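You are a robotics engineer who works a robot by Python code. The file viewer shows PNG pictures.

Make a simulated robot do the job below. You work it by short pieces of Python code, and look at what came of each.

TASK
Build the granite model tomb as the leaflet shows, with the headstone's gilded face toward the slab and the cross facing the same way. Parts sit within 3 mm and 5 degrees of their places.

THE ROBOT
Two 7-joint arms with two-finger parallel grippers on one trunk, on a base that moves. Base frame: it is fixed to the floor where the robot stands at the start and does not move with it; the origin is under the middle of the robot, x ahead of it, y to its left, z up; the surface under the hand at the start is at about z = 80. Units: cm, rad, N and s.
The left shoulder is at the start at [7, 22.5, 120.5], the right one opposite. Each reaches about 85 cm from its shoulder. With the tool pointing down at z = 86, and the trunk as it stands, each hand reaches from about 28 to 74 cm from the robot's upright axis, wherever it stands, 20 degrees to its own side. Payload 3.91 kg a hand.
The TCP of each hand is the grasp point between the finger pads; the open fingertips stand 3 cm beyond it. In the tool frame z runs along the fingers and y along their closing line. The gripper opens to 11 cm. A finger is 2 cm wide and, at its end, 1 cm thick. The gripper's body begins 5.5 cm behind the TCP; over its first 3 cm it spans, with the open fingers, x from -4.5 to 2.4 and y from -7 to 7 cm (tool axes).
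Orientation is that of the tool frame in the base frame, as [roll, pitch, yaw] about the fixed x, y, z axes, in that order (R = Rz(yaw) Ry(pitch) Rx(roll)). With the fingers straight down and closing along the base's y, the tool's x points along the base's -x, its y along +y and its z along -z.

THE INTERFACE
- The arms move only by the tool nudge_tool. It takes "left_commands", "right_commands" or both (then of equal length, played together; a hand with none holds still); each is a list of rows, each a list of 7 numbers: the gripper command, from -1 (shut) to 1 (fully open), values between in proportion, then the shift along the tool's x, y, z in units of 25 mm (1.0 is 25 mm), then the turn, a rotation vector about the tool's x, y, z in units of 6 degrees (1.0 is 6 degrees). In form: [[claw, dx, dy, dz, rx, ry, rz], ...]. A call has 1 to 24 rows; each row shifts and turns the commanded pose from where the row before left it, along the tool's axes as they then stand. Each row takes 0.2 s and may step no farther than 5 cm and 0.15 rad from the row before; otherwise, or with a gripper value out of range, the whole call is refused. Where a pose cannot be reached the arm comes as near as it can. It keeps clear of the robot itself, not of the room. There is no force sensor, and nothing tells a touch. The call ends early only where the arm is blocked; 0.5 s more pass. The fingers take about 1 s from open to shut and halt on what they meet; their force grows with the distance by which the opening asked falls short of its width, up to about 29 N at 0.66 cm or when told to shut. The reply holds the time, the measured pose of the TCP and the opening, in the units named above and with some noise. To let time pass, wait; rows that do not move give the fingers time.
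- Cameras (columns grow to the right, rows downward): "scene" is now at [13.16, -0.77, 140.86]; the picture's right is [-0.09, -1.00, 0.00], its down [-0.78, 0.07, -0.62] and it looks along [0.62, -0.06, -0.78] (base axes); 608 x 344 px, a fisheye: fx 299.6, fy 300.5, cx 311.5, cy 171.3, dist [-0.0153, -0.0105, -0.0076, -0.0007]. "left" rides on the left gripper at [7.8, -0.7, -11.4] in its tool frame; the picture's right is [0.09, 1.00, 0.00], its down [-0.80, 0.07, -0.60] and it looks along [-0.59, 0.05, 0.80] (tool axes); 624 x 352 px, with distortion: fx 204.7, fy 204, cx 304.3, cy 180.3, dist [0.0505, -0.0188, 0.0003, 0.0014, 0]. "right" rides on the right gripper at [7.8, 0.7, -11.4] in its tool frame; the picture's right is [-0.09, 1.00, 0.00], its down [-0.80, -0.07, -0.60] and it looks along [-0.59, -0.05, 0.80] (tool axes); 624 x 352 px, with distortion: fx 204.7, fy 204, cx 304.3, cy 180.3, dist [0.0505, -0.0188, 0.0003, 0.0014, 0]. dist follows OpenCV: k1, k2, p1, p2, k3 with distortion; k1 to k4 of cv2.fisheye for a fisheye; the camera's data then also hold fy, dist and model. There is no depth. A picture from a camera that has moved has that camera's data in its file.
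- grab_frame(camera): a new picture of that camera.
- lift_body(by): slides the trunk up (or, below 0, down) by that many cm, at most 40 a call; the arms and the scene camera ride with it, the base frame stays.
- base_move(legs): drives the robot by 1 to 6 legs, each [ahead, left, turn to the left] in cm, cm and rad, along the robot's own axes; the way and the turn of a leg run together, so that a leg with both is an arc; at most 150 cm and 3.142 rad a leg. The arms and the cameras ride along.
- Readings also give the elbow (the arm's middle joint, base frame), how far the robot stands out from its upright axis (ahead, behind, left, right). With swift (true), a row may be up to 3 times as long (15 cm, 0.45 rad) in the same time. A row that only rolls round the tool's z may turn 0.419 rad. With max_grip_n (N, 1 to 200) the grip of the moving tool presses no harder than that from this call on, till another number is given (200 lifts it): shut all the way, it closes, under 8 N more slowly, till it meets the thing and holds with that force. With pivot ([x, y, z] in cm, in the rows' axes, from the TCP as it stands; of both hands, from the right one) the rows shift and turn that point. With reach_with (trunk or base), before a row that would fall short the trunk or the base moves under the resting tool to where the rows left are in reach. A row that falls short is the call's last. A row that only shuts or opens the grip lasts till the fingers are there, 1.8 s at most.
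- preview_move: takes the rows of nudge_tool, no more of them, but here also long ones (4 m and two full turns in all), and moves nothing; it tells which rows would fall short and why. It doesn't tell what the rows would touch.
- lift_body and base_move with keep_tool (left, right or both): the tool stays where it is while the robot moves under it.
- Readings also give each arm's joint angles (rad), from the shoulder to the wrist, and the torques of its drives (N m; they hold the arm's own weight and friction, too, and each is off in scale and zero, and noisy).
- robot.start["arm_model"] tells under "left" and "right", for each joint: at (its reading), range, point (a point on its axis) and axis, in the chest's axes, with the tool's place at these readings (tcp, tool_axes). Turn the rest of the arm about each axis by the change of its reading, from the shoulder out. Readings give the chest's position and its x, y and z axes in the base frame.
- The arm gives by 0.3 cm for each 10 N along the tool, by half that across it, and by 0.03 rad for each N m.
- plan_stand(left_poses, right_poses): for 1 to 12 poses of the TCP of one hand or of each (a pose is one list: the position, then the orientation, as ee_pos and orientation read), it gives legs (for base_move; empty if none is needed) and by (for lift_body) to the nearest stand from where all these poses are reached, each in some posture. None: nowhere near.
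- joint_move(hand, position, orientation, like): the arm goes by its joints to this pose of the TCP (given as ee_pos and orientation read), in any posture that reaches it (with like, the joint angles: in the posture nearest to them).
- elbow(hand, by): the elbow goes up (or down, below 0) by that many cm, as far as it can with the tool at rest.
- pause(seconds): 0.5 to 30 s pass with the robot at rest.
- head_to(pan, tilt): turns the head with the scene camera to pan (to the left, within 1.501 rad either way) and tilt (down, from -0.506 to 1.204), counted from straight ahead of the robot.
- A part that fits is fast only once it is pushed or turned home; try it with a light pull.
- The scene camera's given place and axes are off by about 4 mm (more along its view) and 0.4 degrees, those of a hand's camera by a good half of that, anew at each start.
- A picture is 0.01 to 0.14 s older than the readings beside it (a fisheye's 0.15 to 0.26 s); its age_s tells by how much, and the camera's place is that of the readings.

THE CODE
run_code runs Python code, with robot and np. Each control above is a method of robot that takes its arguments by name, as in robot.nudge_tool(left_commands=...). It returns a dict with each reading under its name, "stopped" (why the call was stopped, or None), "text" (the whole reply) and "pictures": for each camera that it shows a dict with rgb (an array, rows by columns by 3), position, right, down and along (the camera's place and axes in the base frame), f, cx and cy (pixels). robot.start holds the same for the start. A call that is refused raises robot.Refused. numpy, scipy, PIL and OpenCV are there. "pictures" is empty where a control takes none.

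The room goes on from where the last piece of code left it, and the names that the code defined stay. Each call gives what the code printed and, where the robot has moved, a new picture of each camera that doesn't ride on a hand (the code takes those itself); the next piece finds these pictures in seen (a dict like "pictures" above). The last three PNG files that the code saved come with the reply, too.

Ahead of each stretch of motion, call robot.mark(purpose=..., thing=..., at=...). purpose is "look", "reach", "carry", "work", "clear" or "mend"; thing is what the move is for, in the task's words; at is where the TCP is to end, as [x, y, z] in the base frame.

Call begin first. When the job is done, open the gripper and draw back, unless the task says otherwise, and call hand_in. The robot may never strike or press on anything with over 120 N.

Request:
begin()

```text
The code runs in /workdir/runs/start0.
clock: 0.0
left_ee_pos: [45.7, 13.59, 112.22]
left_orientation: [-3.142, 0.0, -3.142]
left_opening: 11.01
left_joint angles: [2.346, 0.541, -1.974, 1.799, -1.461, 0.635, 2.73]
left_joint torques: [12.93, -0.5, 7.66, -3.4, 0.1, -0.18, 0.31]
left_elbow: [26.6, 36.32, 138.76]
right_ee_pos: [45.82, -22.5, 113.1]
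right_orientation: [-3.141, -0.001, -3.141]
right_opening: 11.01
right_joint angles: [-0.457, 2.553, 0.695, 1.866, -1.229, 0.785, 2.58]
right_joint torques: [11.07, 4.32, 5.86, -5.08, -0.14, -0.09, 0.06]
right_elbow: [19.91, -38.2, 143.21]
trunk travel left (down, up): [-70.0, 24.0]
robot x, y, heading: [-0.03, 0.06, 0.0]
stands out: [51.1, 26.5, 43.6, 46.1]
chest position: [0.39, -0.04, 120.44]
chest axes: [[1.0, 0.0, -0.0039], [0.0, 1.0, 0.0003], [0.0039, -0.0003, 1.0]]
head pan, tilt: [-0.094, 0.897]
at 0 s; pictures: scene
```

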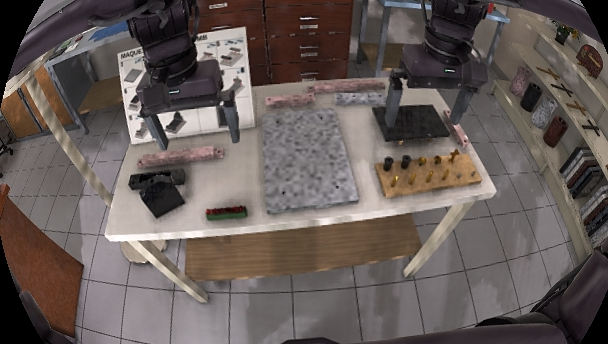

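```python
from PIL import Image
import cv2, pickle
print(robot.start.keys())
def save(p,name,s=2):
    im=Image.fromarray(p['rgb'].astype(np.uint8))
    im=im.resize((int(im.width*s),int(im.height*s)),Image.LANCZOS); im.save(name)
P={}
for c in ['scene','left','right']:
    r=robot.grab_frame(camera=c)
    p=r['pictures'][c]; P[c]=p
    print(c,{k:v for k,v in p.items() if k!='rgb'})
    save(p,c+'.png',2.5)
print(robot.start['arm_model'])
print(r['text'])
```

```text
dict_keys(['stopped', 'text', 'clock', 'left_ee_pos', 'left_orientation', 'left_opening', 'left_joint angles', 'left_joint torques', 'left_elbow', 'right_ee_pos', 'right_orientation', 'right_opening', 'right_joint angles', 'right_joint torques', 'right_elbow', 'trunk travel left (down, up)', 'robot x, y, heading', 'stands out', 'chest position', 'chest axes', 'head pan, tilt', 'pictures', 'arm_model'])
scene {'position': array([ 13.16,  -0.77, 140.86]), 'right': array([-9.470e-02, -9.955e-01,  1.000e-04]), 'down': array([-0.7803,  0.0741, -0.621 ]), 'along': array([ 0.6182, -0.0588, -0.7838]), 'f': 299.6, 'cx': 311.5, 'cy': 171.3, 'fy': 300.5, 'dist': array([-0.0153, -0.0105, -0.0076, -0.0007]), 'model': 'fisheye', 'age_s': 0.216}
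left {'position': array([ 37.94,  12.8 , 123.67]), 'right': array([-8.95e-02,  9.96e-01,  1.00e-04]), 'down': array([0.8008, 0.0719, 0.5947]), 'along': array([ 0.5923,  0.0534, -0.804 ]), 'f': 204.7, 'cx': 304.3, 'cy': 180.3, 'fy': 204.0, 'dist': array([ 0.0505, -0.0188,  0.0003,  0.0014,  0.    ]), 'model': 'radial', 'age_s': 0.086}
right {'position': array([ 38.07, -21.92, 124.39]), 'right': array([ 8.740e-02,  9.962e-01, -3.000e-04]), 'down': array([ 0.8012, -0.0701,  0.5943]), 'along': array([ 0.592 , -0.0521, -0.8043]), 'f': 204.7, 'cx': 304.3, 'cy': 180.3, 'fy': 204.0, 'dist': array([ 0.0505, -0.0188,  0.0003,  0.0014,  0.    ]), 'model': 'radial', 'age_s': 0.093}
{'left': {'at': [2.3459, 0.54035, -1.97327, 1.80013, -1.46154, 0.636, 2.73057], 'range': [[-1.15192, 2.96706], [-0.40143, 2.56563], [-2.56563, 2.56563], [0.03491, 2.51327], [-1.46608, 1.46608], [-2.00713, 2.00713], [-3.00197, 3.00197]], 'point': [[6.53, 15.54, 0.04], [6.53, 22.54, 0.04], [12.03, 27.17, 5.46], [26.06, 36.4, 18.22], [40.56, 11.81, 17.01], [44.68, 13.58, 11.01], [44.72, 13.58, 5.51]], 'axis': [[0.0, -1.0, 0.0003], [-0.7026, 0.0002, 0.7116], [-0.6102, -0.5146, -0.6024], [0.5031, 0.3356, -0.7964], [-0.7334, -0.3216, -0.5989], [-0.3996, 0.9167, -0.003], [-0.0067, 0.0003, 1.0]], 'slides': [False, False, False, False, False, False, False], 'tcp': [44.81, 13.58, -7.99], 'tool_axes': [[-1.0, 0.0, -0.0067], [0.0, 1.0, -0.0003], [0.0067, -0.0003, -1.0]]}, 'right': {'at': [-0.45675, 2.55254, 0.69447, 1.86523, -1.22854, 0.7847, 2.57942], 'range': [[-1.15192, 2.96706], [-0.40143, 2.56563], [-2.56563, 2.56563], [0.03491, 2.51327], [-1.46608, 1.46608], [-2.00713, 2.00713], [-3.00197, 3.00197]], 'point': [[6.53, -15.46, 0.05], [6.53, -22.46, 0.05], [9.81, -27.46, 6.78], [19.14, -38.06, 22.45], [40.4, -19.71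, 17.24], [44.92, -22.53, 11.96], [44.96, -22.53, 6.46]], 'axis': [[0.0, -1.0, 0.0003], [-0.8992, 0.0001, 0.4375], [0.3638, -0.5553, 0.7478], [-0.3887, 0.6391, 0.6637], [0.5938, -0.377, 0.7108], [0.5331, 0.8461, 0.0033], [0.0068, -0.0004, -1.0]], 'slides': [False, False, False, False, False, False, False], 'tcp': [45.05, -22.54, -7.04], 'tool_axes': [[-1.0, 0.0, -0.0068], [0.0, 1.0, -0.0004], [0.0068, -0.0004, -1.0]]}}
taken
at 0 s; pictures: scene.png, left.png, right.png
```

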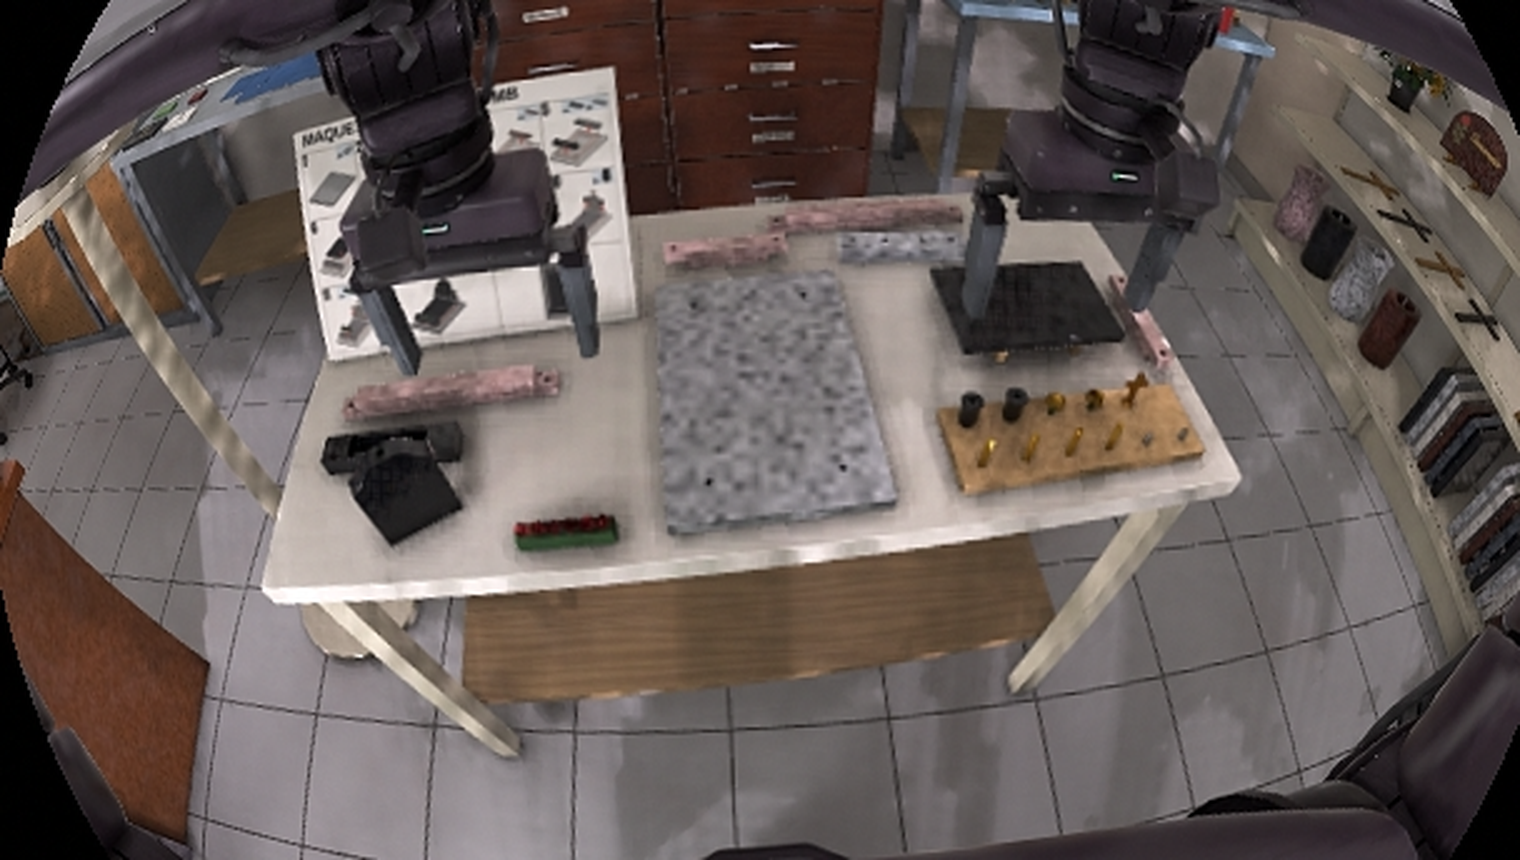

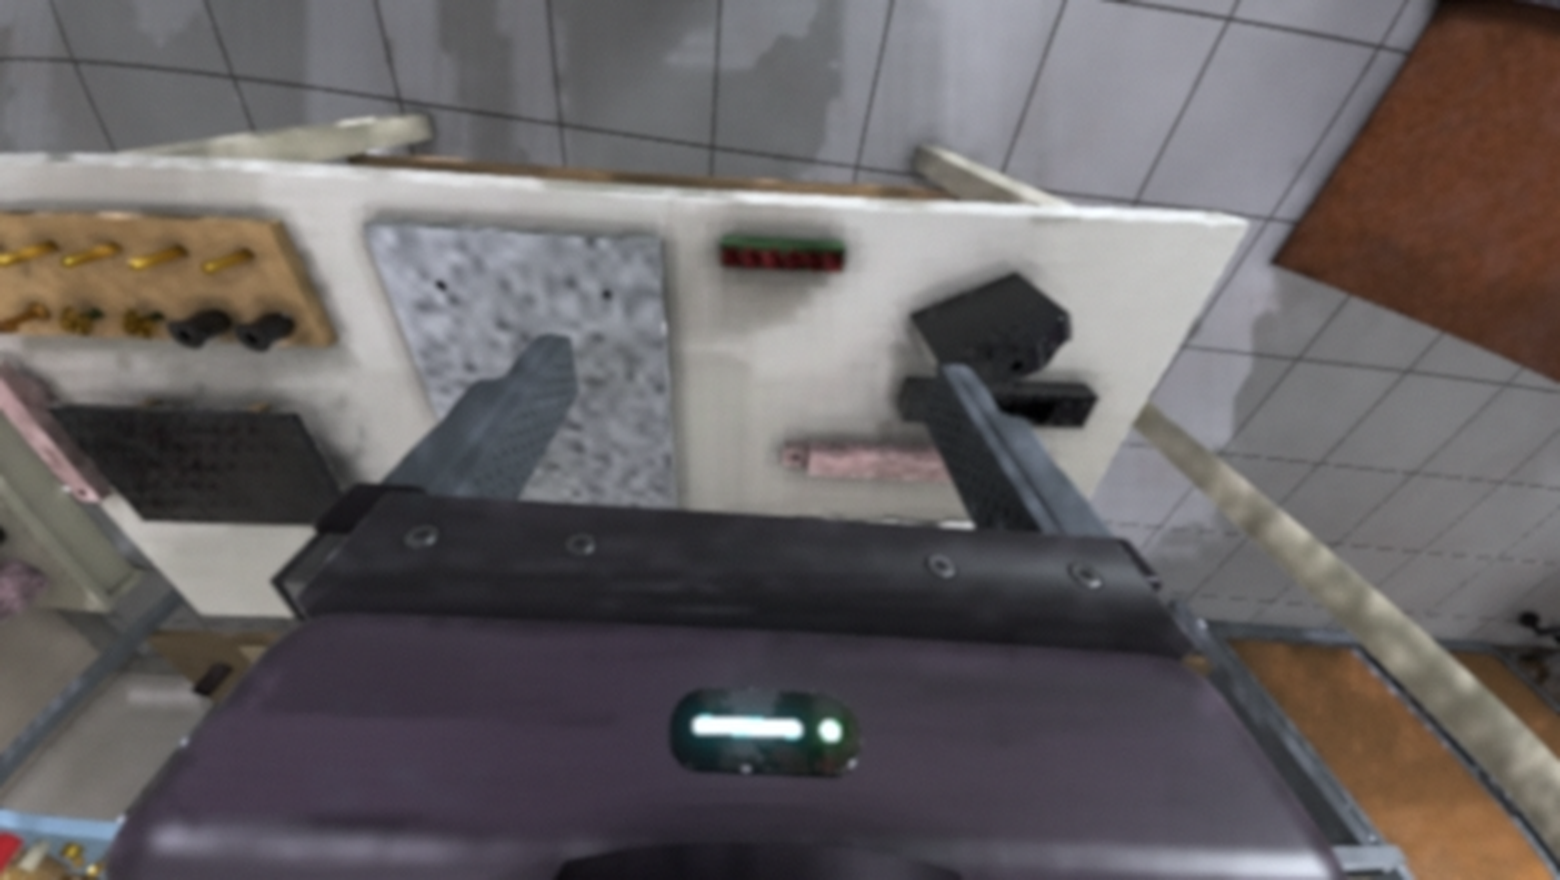

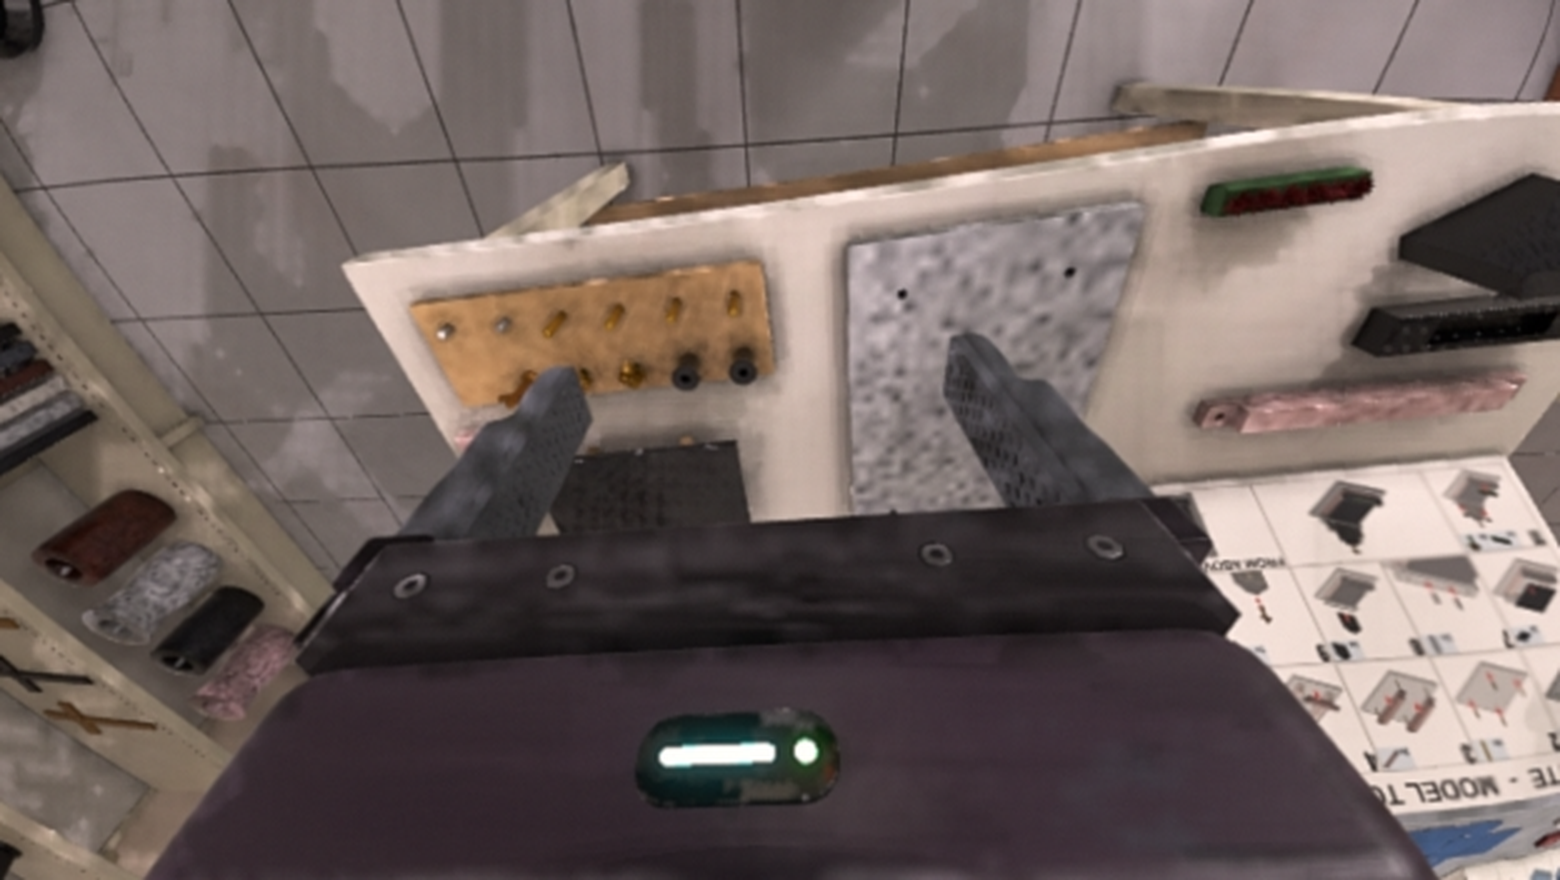

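```python
lib = r'''
import numpy as np, cv2
from PIL import Image, ImageDraw
from scipy.spatial.transform import Rotation as Rot
def camR(p): 
    R=np.stack([p['right'],p['down'],p['along']],1).astype(float)
    u,s,vt=np.linalg.svd(R); return u@vt
def proj(p,X):
    X=np.asarray(X,float); sh=X.shape[:-1]
    c=(X.reshape(-1,3)-p['position'])@camR(p)
    d=np.asarray(p['dist'])
    if p['model']=='fisheye':
        r=np.hypot(c[:,0],c[:,1]); th=np.arctan2(r,c[:,2])
        td=th*(1+d[0]*th**2+d[1]*th**4+d[2]*th**6+d[3]*th**8)
        k=td/np.maximum(r,1e-9); x=c[:,0]*k;y=c[:,1]*k
        bad=th>1.4
    else:
        z=np.maximum(c[:,2],1e-3)
        x0=c[:,0]/z;y0=c[:,1]/z;r2=x0**2+y0**2
        k=1+d[0]*r2+d[1]*r2**2+d[4]*r2**3
        x=x0*k+2*d[2]*x0*y0+d[3]*(r2+2*x0**2); y=y0*k+d[2]*(r2+2*y0**2)+2*d[3]*x0*y0
        bad=(c[:,2]<0.01)|(r2>4.0)
    uv=np.stack([x*p['f']+p['cx'],y*p['fy']+p['cy']],1)
    uv[bad]=-1000
    return uv.reshape(sh+(2,))
def ray(p,u,v):
    d=np.asarray(p['dist'],float)
    xd=(u-p['cx'])/p['f']; yd=(v-p['cy'])/p['fy']
    if p['model']=='fisheye':
        td=np.hypot(xd,yd); th=td
        for i in range(30): th=td/(1+d[0]*th**2+d[1]*th**4+d[2]*th**6+d[3]*th**8)
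        c=np.array([xd/max(td,1e-9)*np.sin(th),yd/max(td,1e-9)*np.sin(th),np.cos(th)])
    else:
        x,y=xd,yd
        for i in range(50):
            r2=x*x+y*y;k=1+d[0]*r2+d[1]*r2**2+d[4]*r2**3
            x,y=(xd-(2*d[2]*x*y+d[3]*(r2+2*x*x)))/k,(yd-(d[2]*(r2+2*y*y)+2*d[3]*x*y))/k
        c=np.array([x,y,1.]);c/=np.linalg.norm(c)
    return camR(p)@c
def onz(p,u,v,z):
    r=ray(p,u,v); return p['position']+r*(z-p['position'][2])/r[2]
def tri(obs):
    A=np.zeros((3,3));b=np.zeros(3);rs=[]
    for p,u,v in obs:
        r=ray(p,u,v);M=np.eye(3)-np.outer(r,r);A+=M;b+=M@p['position'];rs.append(M)
    X=np.linalg.solve(A,b)
    return X,[round(float(np.linalg.norm(M@(X-o[0]['position']))),3) for M,o in zip(rs,obs)]
def warp(p,O,ex,ey,w,h,s):
    # O top-left 3D point; ex, ey unit dirs; s px per cm
    U,V=np.meshgrid(np.arange(int(w*s))/s,np.arange(int(h*s))/s)
    X=np.asarray(O)+U[...,None]*np.asarray(ex)+V[...,None]*np.asarray(ey)
    uv=proj(p,X).astype(np.float32)
    return cv2.remap(p['rgb'].astype(np.float32),uv[...,0],uv[...,1],cv2.INTER_CUBIC).clip(0,255).astype(np.uint8)
def ortho(p,z,x0,x1,y0,y1,s,name=None,grid=5,gam=1.0,lines=True):
    a=warp(p,[x1,y1,z],[0,-1,0],[-1,0,0],y1-y0,x1-x0,s)
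    if gam!=1: a=(255*(a/255.)**gam).astype(np.uint8)
    im=Image.fromarray(a);D=ImageDraw.Draw(im,'RGBA')
    if grid:
        for x in np.arange(np.ceil(x0/grid)*grid,x1,grid):
            v=(x1-x)*s;D.line([(0,v),(im.width if lines else 10,v)],fill=(0,255,255,70 if lines else 255));D.text((2,v),'%g'%x,fill=(255,255,0,255))
        for y in np.arange(np.ceil(y0/grid)*grid,y1,grid):
            u=(y1-y)*s;D.line([(u,0),(u,im.height if lines else 10)],fill=(0,255,255,70 if lines else 255));D.text((u+2,2),'%g'%y,fill=(255,255,0,255))
    if name: im.save(name)
    return im
def crop(p,u0,v0,u1,v1,s,name=None,gam=1.0,pts=None,tick=10,segs=None):
    a=p['rgb'][v0:v1,u0:u1].astype(np.float32)
    a=cv2.resize(a,None,fx=s,fy=s,interpolation=cv2.INTER_CUBIC).clip(0,255)
    a=(255*(a/255.)**gam).astype(np.uint8)
    im=Image.fromarray(a);D=ImageDraw.Draw(im,'RGBA')
    T=lambda u,v:((u-u0+.5)*s-.5,(v-v0+.5)*s-.5)
    if tick:
        for u in range(-(-u0//tick)*tick,u1,tick):
            x=T(u,0)[0];D.line([(x,0),(x,8)],fill=(0,255,255,255));D.text((x+2,8),str(u),fill=(255,255,0,255))
        for v in range(-(-v0//tick)*tick,v1,tick):
            y=T(0,v)[1];D.line([(0,y),(8,y)],fill=(0,255,255,255));D.text((10,y-4),str(v),fill=(255,255,0,255))
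    if pts is not None:
        for X in pts:
            x,y=T(*proj(p,X));D.line([(x-5,y),(x+5,y)],fill=(0,255,0,255));D.line([(x,y-5),(x,y+5)],fill=(0,255,0,255))
    if segs is not None:
        for A,B in segs:
            q=proj(p,np.linspace(A,B,12))
            if (q>-999).all(): D.line([T(*k) for k in q],fill=(0,255,0,200))
    if name: im.save(name)
    return im
'''
open('lib.py','w').write(lib); exec(lib)
def grab(c,n=4):
    ps=[robot.grab_frame(camera=c)['pictures'][c] for i in range(n)]
    p=dict(ps[-1]); p['rgb']=np.mean([q['rgb'].astype(np.float32) for q in ps],0)
    for k in ['position','right','down','along']: p[k]=np.mean([q[k] for q in ps],0)
    return p
S0=grab('scene',6);L0=grab('left',6);R0=grab('right',6)
ortho(S0,80,30,100,-60,55,13,'o_s.png')
ortho(R0,80,30,100,-60,55,13,'o_r.png')
ortho(L0,80,30,100,-60,55,13,'o_l.png')
```

```text
at 0 s; pictures: o_s.png, o_r.png, o_l.png
```

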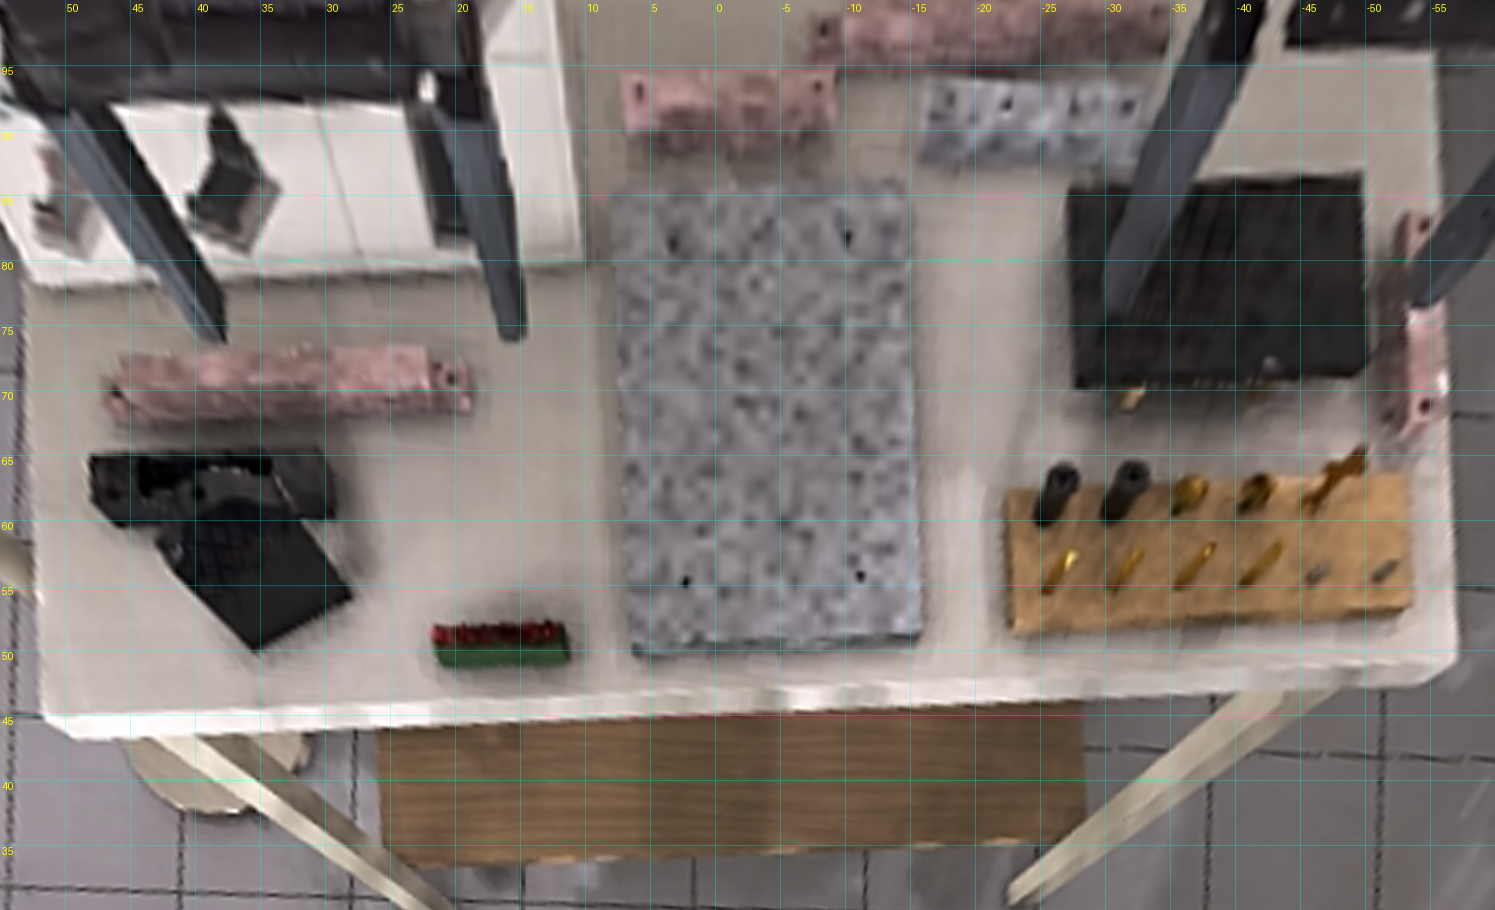

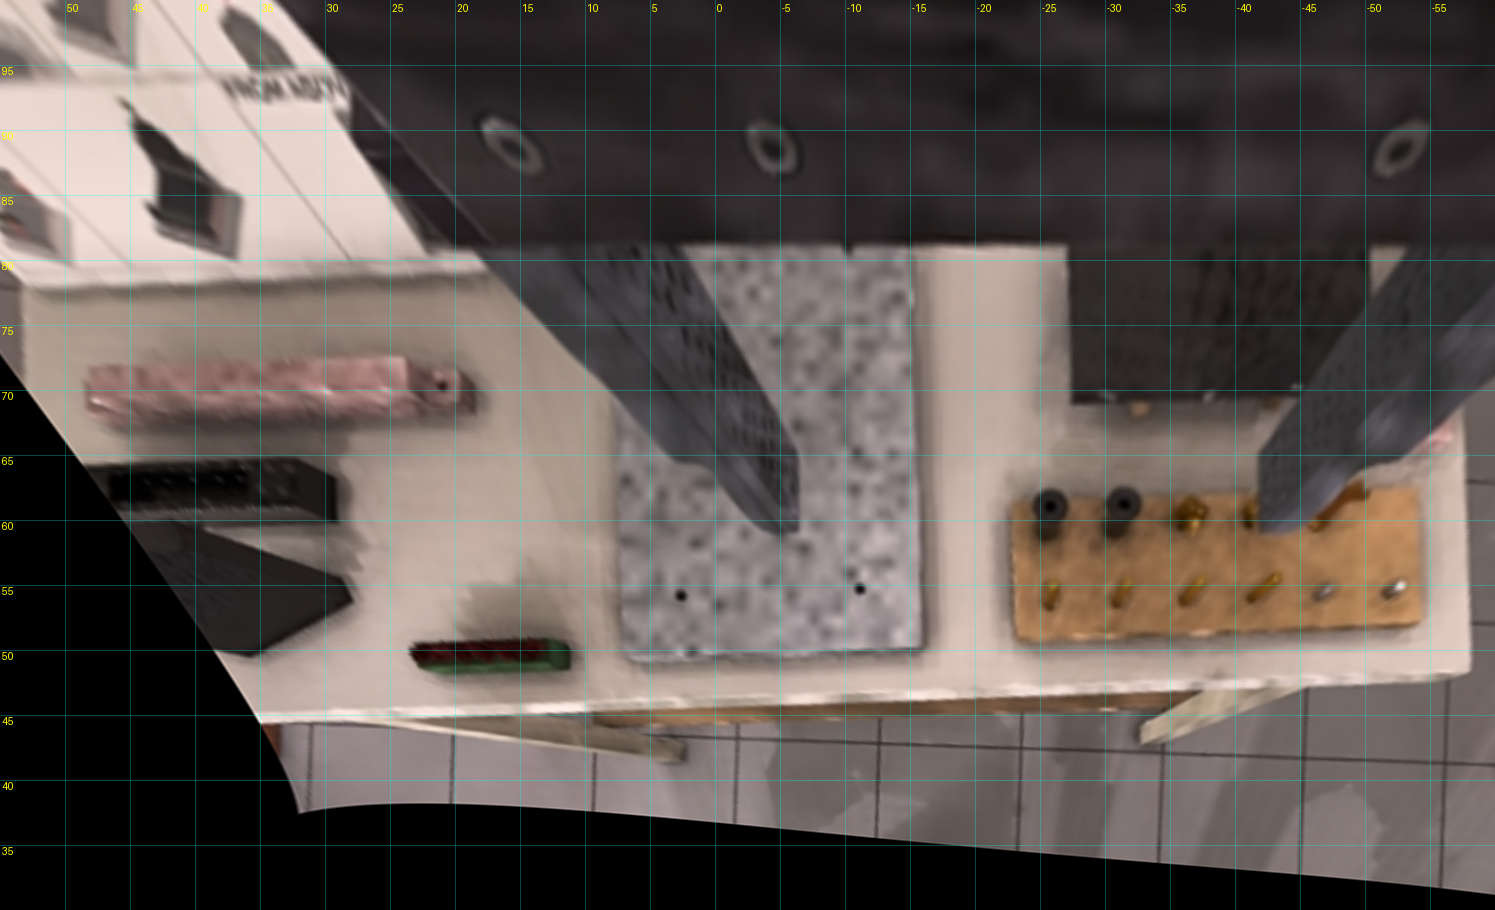

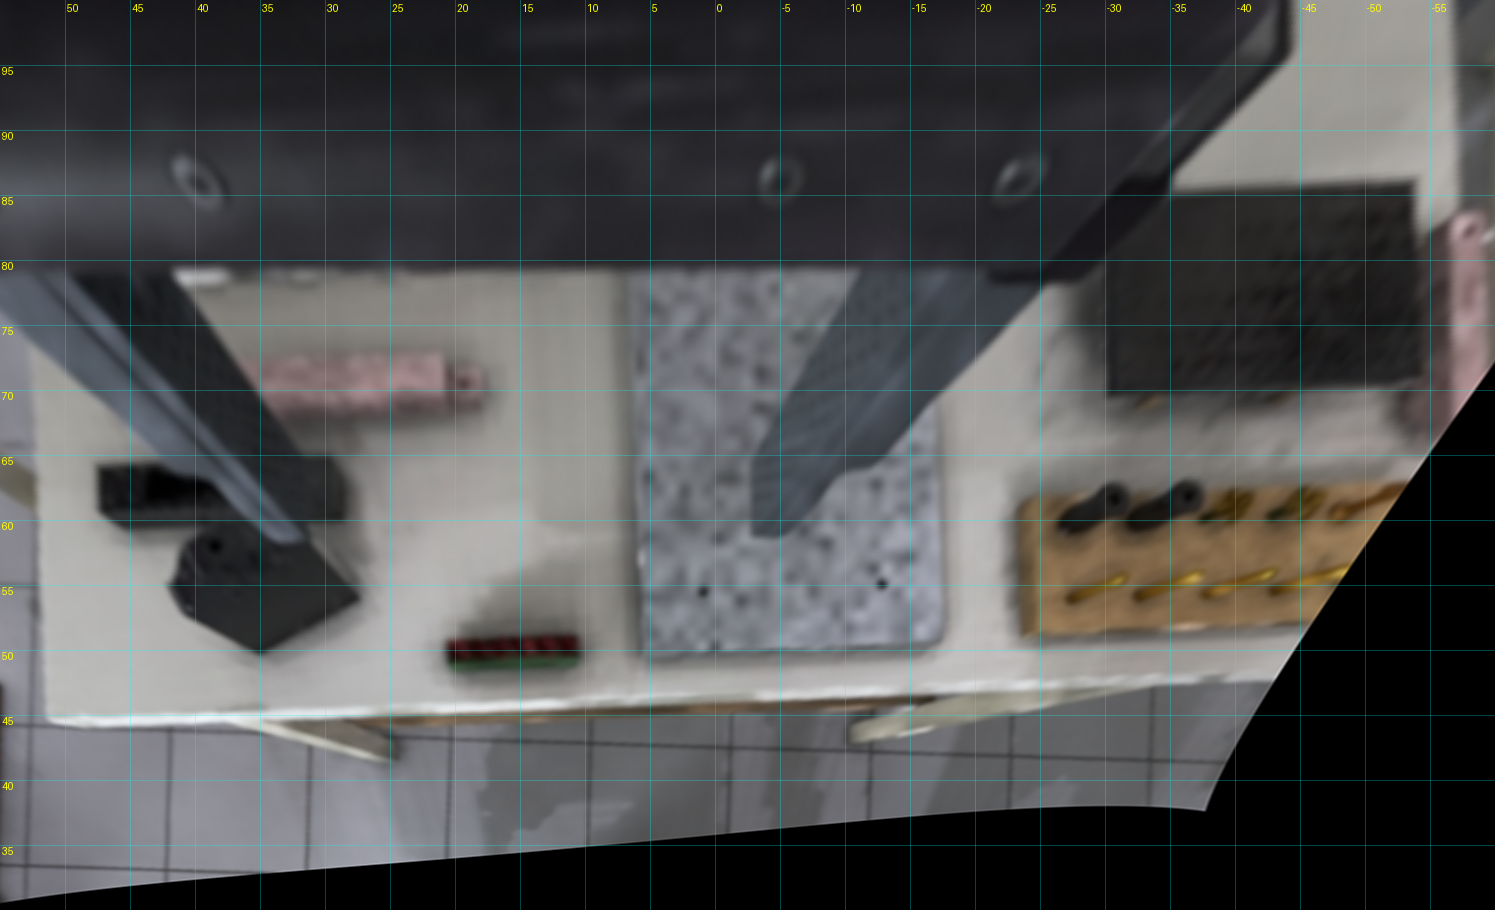

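```python
A=onz(S0,329/2.5,360/2.5,80);B=onz(S0,637/2.5,317/2.5,80);print(A,B)
for uv in [(613/2.5,68/2.5),(294/2.5,133/2.5)]:
    r=ray(S0,*uv); e=(B-A)/np.linalg.norm(B-A)
    for C in (A,B):
        t=((C-S0['position'])@e)/(r@e); print(S0['position']+t*r)
crop(S0,110,15,265,150,8,'a.png')
crop(R0,450,170,624,352,7,'b.png')
```

```text
[78.01192498 52.08996359 80.        ] [79.70634111 10.01338551 80.        ]
[524.17455022  70.05685119 -77.90847454]
[ 95.57150861  10.65227292 105.57912587]
[ 93.26302079  52.70412243 106.06499302]
[ 26.07824427   7.85379183 135.24859615]
at 0 s; pictures: a.png, b.png
```

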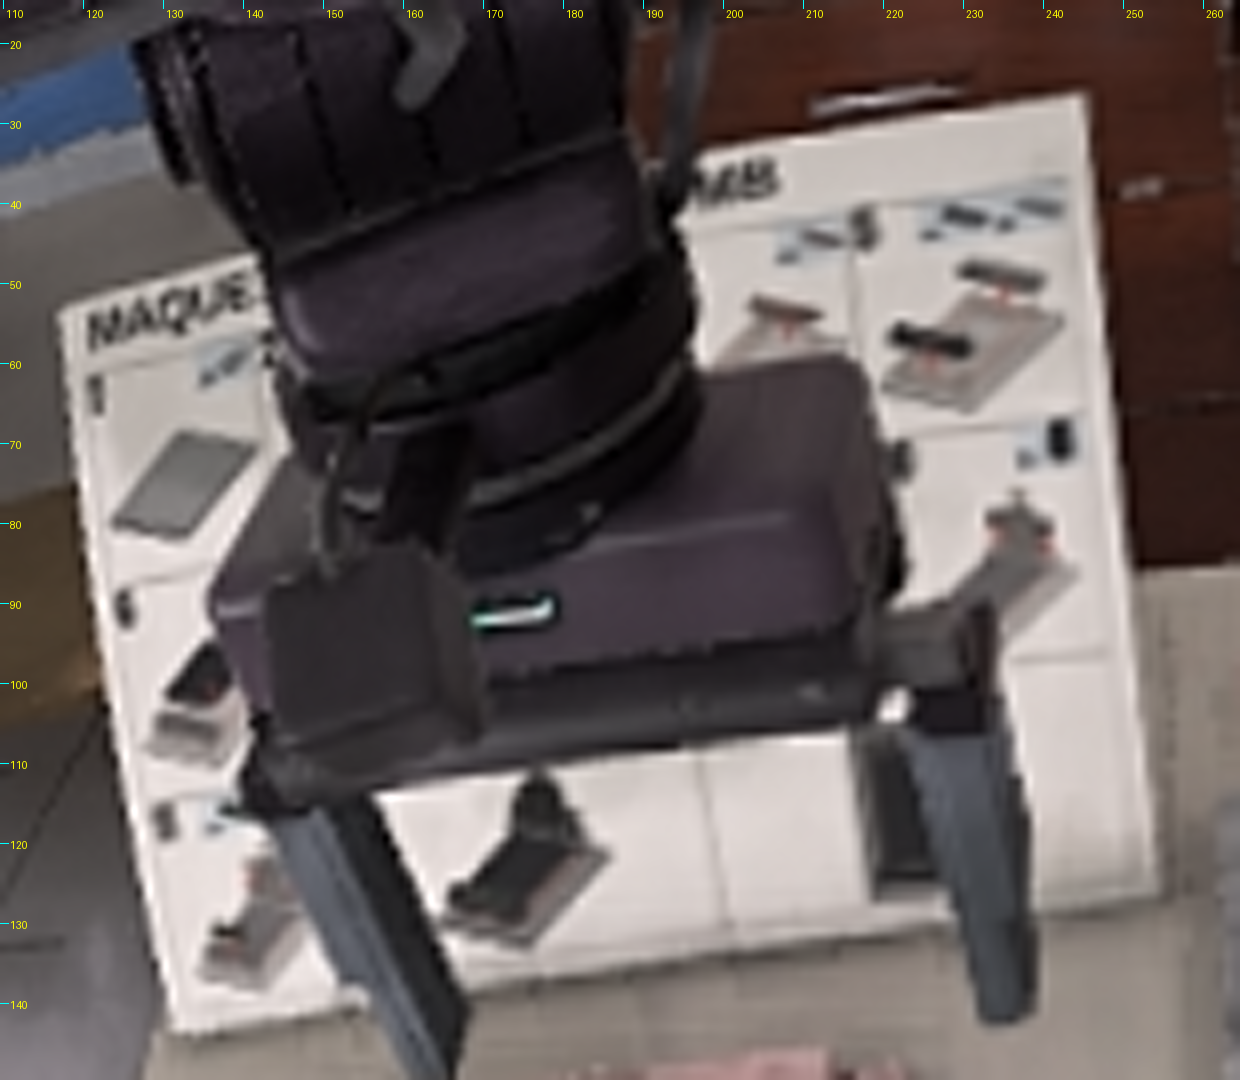

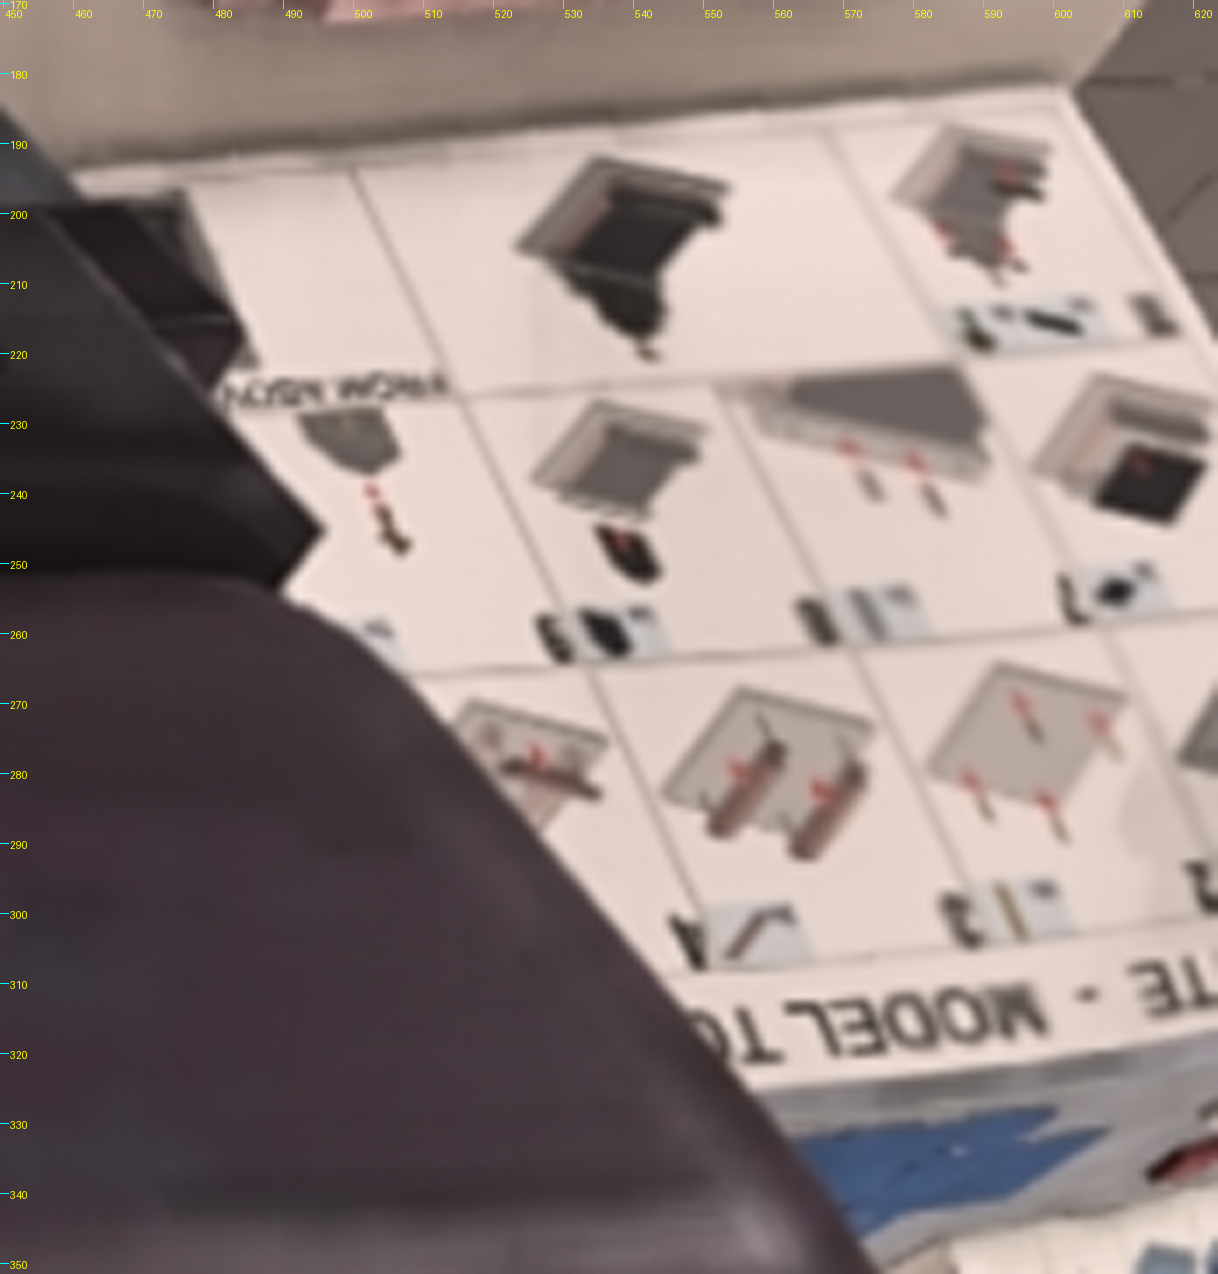

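```python
lib2=r'''
def Rm(rpy): return Rot.from_euler('xyz',rpy).as_matrix()
def rpy(R): return Rot.from_matrix(R).as_euler('xyz').tolist()
RD=np.diag([-1.,1,-1])
def Rz(d): return Rot.from_euler('z',d,degrees=True).as_matrix()
def Ry(d): return Rot.from_euler('y',d,degrees=True).as_matrix()
def Rx(d): return Rot.from_euler('x',d,degrees=True).as_matrix()
def down(yaw=0,tilt=0,side=0):
    # yaw about base z; tilt>0: fingers lean ahead (about the closing line); side: about tool x
    return Rz(yaw)@Ry(-tilt)@RD@Rx(side)
def claw(w): return float(np.clip(w/5.5-1,-1,1))
def upd(r):
    global ST
    if 'left_ee_pos' in r: ST=r
    return r
def meas(h,r=None):
    r=r or ST
    return np.array(r[h+'_ee_pos'],float),Rm(r[h+'_orientation'])
def sync(h):
    p,R=meas(h); CMD[h]=[p,R,CMD[h][2]]
def poses_to_rows(p0,R0,poses):
    rows=[]
    for p,R,g in poses:
        d=R0.T@(p-p0)/2.5; w=Rot.from_matrix(R0.T@R).as_rotvec()/np.radians(6)
        rows.append([claw(g)]+d.tolist()+w.tolist()); p0,R0=p,R
    return rows
def plan(h,wps,v=4.0,w=0.125,smooth=1,start=None):
    # wps: (pos,R or None,grip or None,[cm per row]) ; returns sampled poses
    p0,R0,g0=start or CMD[h]
    K=[(np.array(p0,float),R0,g0)];T=[0.]
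    for wp in wps:
        p=np.array(wp[0],float) if wp[0] is not None else K[-1][0]
        R=wp[1] if len(wp)>1 and wp[1] is not None else K[-1][1]
        g=wp[2] if len(wp)>2 and wp[2] is not None else K[-1][2]
        vv=wp[3] if len(wp)>3 else v
        a=np.linalg.norm(Rot.from_matrix(K[-1][1].T@R).as_rotvec())
        T.append(T[-1]+max(np.linalg.norm(p-K[-1][0])/vv,a/w,0.5));K.append((p,R,g))
    def at(t):
        t=min(max(t,0),T[-1]);i=min(np.searchsorted(T,t,'right')-1,len(T)-2);s=(t-T[i])/(T[i+1]-T[i])
        a,b=K[i],K[i+1]
        return a[0]+(b[0]-a[0])*s, a[1]@Rot.from_rotvec(Rot.from_matrix(a[1].T@b[1]).as_rotvec()*s).as_matrix(), a[2]+(b[2]-a[2])*s
    W=smooth*min(1.0,T[-1]/2); tot=T[-1]+2*W; n=int(np.ceil(tot-1e-6)); out=[]
    for k in range(1,n+1):
        t=-W+tot*k/n; q=[at(t+o) for o in np.linspace(-W,W,9)]
        out.append((np.mean([x[0] for x in q],0),Rot.from_matrix([x[1] for x in q]).mean().as_matrix(),float(np.mean([x[2] for x in q]))))
    return out
def show(r):
    s='t=%.1f stopped=%s'%(r['clock'],r['stopped'])
    for h in ('left','right'):
        p,R=meas(h,r); e=p-CMD[h][0]; a=np.degrees(Rot.from_matrix(R@CMD[h][1].T).as_rotvec())
        s+='\n %s p=%s err=%s rerr=%s open=%.2f q=%s tq=%s'%(h,p.round(2),e.round(2),a.round(2),r[h+'_opening'],np.round(r[h+'_joint angles'],2).tolist(),np.round(r[h+'_joint torques'],1).tolist())
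    print(s)
def play(pl,quiet=False,**kw):
    n=max(len(x) for x in pl.values())
    for h in pl: pl[h]=list(pl[h])+[pl[h][-1]]*(n-len(pl[h]))
    nch=-(-n//24); cuts=np.linspace(0,n,nch+1).round().astype(int)
    for a,b in zip(cuts[:-1],cuts[1:]):
        args={h+'_commands':poses_to_rows(CMD[h][0],CMD[h][1],pl[h][a:b]) for h in pl}
        r=upd(robot.nudge_tool(**args,**kw))
        for h in pl: CMD[h]=list(pl[h][b-1])
        if r['stopped']:
            print('STOPPED',r['text']); break
    if not quiet: show(r)
    return r
def go(h,wps,v=4.0,w=0.125,smooth=1,quiet=False,**kw): return play({h:plan(h,wps,v,w,smooth)},quiet=quiet,**kw)
def grip(h,g,quiet=False,**kw): return play({h:[(CMD[h][0],CMD[h][1],g)]},quiet=quiet,**kw)
def prev(h,wps):
    ps=[];p,R,g=CMD[h]
    for wp in wps:
        p=np.array(wp[0],float);R=wp[1] if len(wp)>1 and wp[1] is not None else R;ps.append((p,R,g))
    r=robot.preview_move(**{h+'_commands':poses_to_rows(CMD[h][0],CMD[h][1],ps)}); print(r['text']); return r
def mark(purpose,thing,at): robot.mark(purpose=purpose,thing=thing,at=[round(float(x),1) for x in at])
'''
open('lib2.py','w').write(lib2); exec(lib2)
ST=robot.start
CMD={h:[*meas(h),11.0] for h in ('left','right')}
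def ps(p,R): return list(p)+rpy(R)
for x in (88,93):
    r=robot.plan_stand(right_poses=[ps([x,-20,84],down(90)),ps([54,-26,86],down(0)),ps([54,2,86],down(0))]);print(r['text'])
r=robot.plan_stand(right_poses=[ps([93,-20,84],down(-90))]);print(r['text'])
r=robot.plan_stand(right_poses=[ps([93,-20,84],down(90,0,20))]);print(r['text'])
r=robot.plan_stand(right_poses=[ps([93,-20,84],down(90,0,-20))]);print(r['text'])
crop(S0,250,60,500,230,6,'a.png')
crop(S0,200,270,608,344,3,'b.png',gam=0.6)
```

```text
legs: [[22.5, 0.0, 0.0], [0.0, 0.0, 0.524]]
by: 0.0
legs: [[22.5, 0.0, 0.0], [0.0, 0.0, 0.524]]
by: 0.0
legs: [[22.5, 0.0, 0.0], [0.0, 0.0, 0.524]]
by: -10.0
legs: [[22.5, 0.0, 0.0], [0.0, 0.0, 0.262]]
by: -10.0
legs: [[22.5, -15.0, 0.0], [0.0, 0.0, 1.047]]
by: -20.0
at 0 s; pictures: scene, a.png, b.png
```

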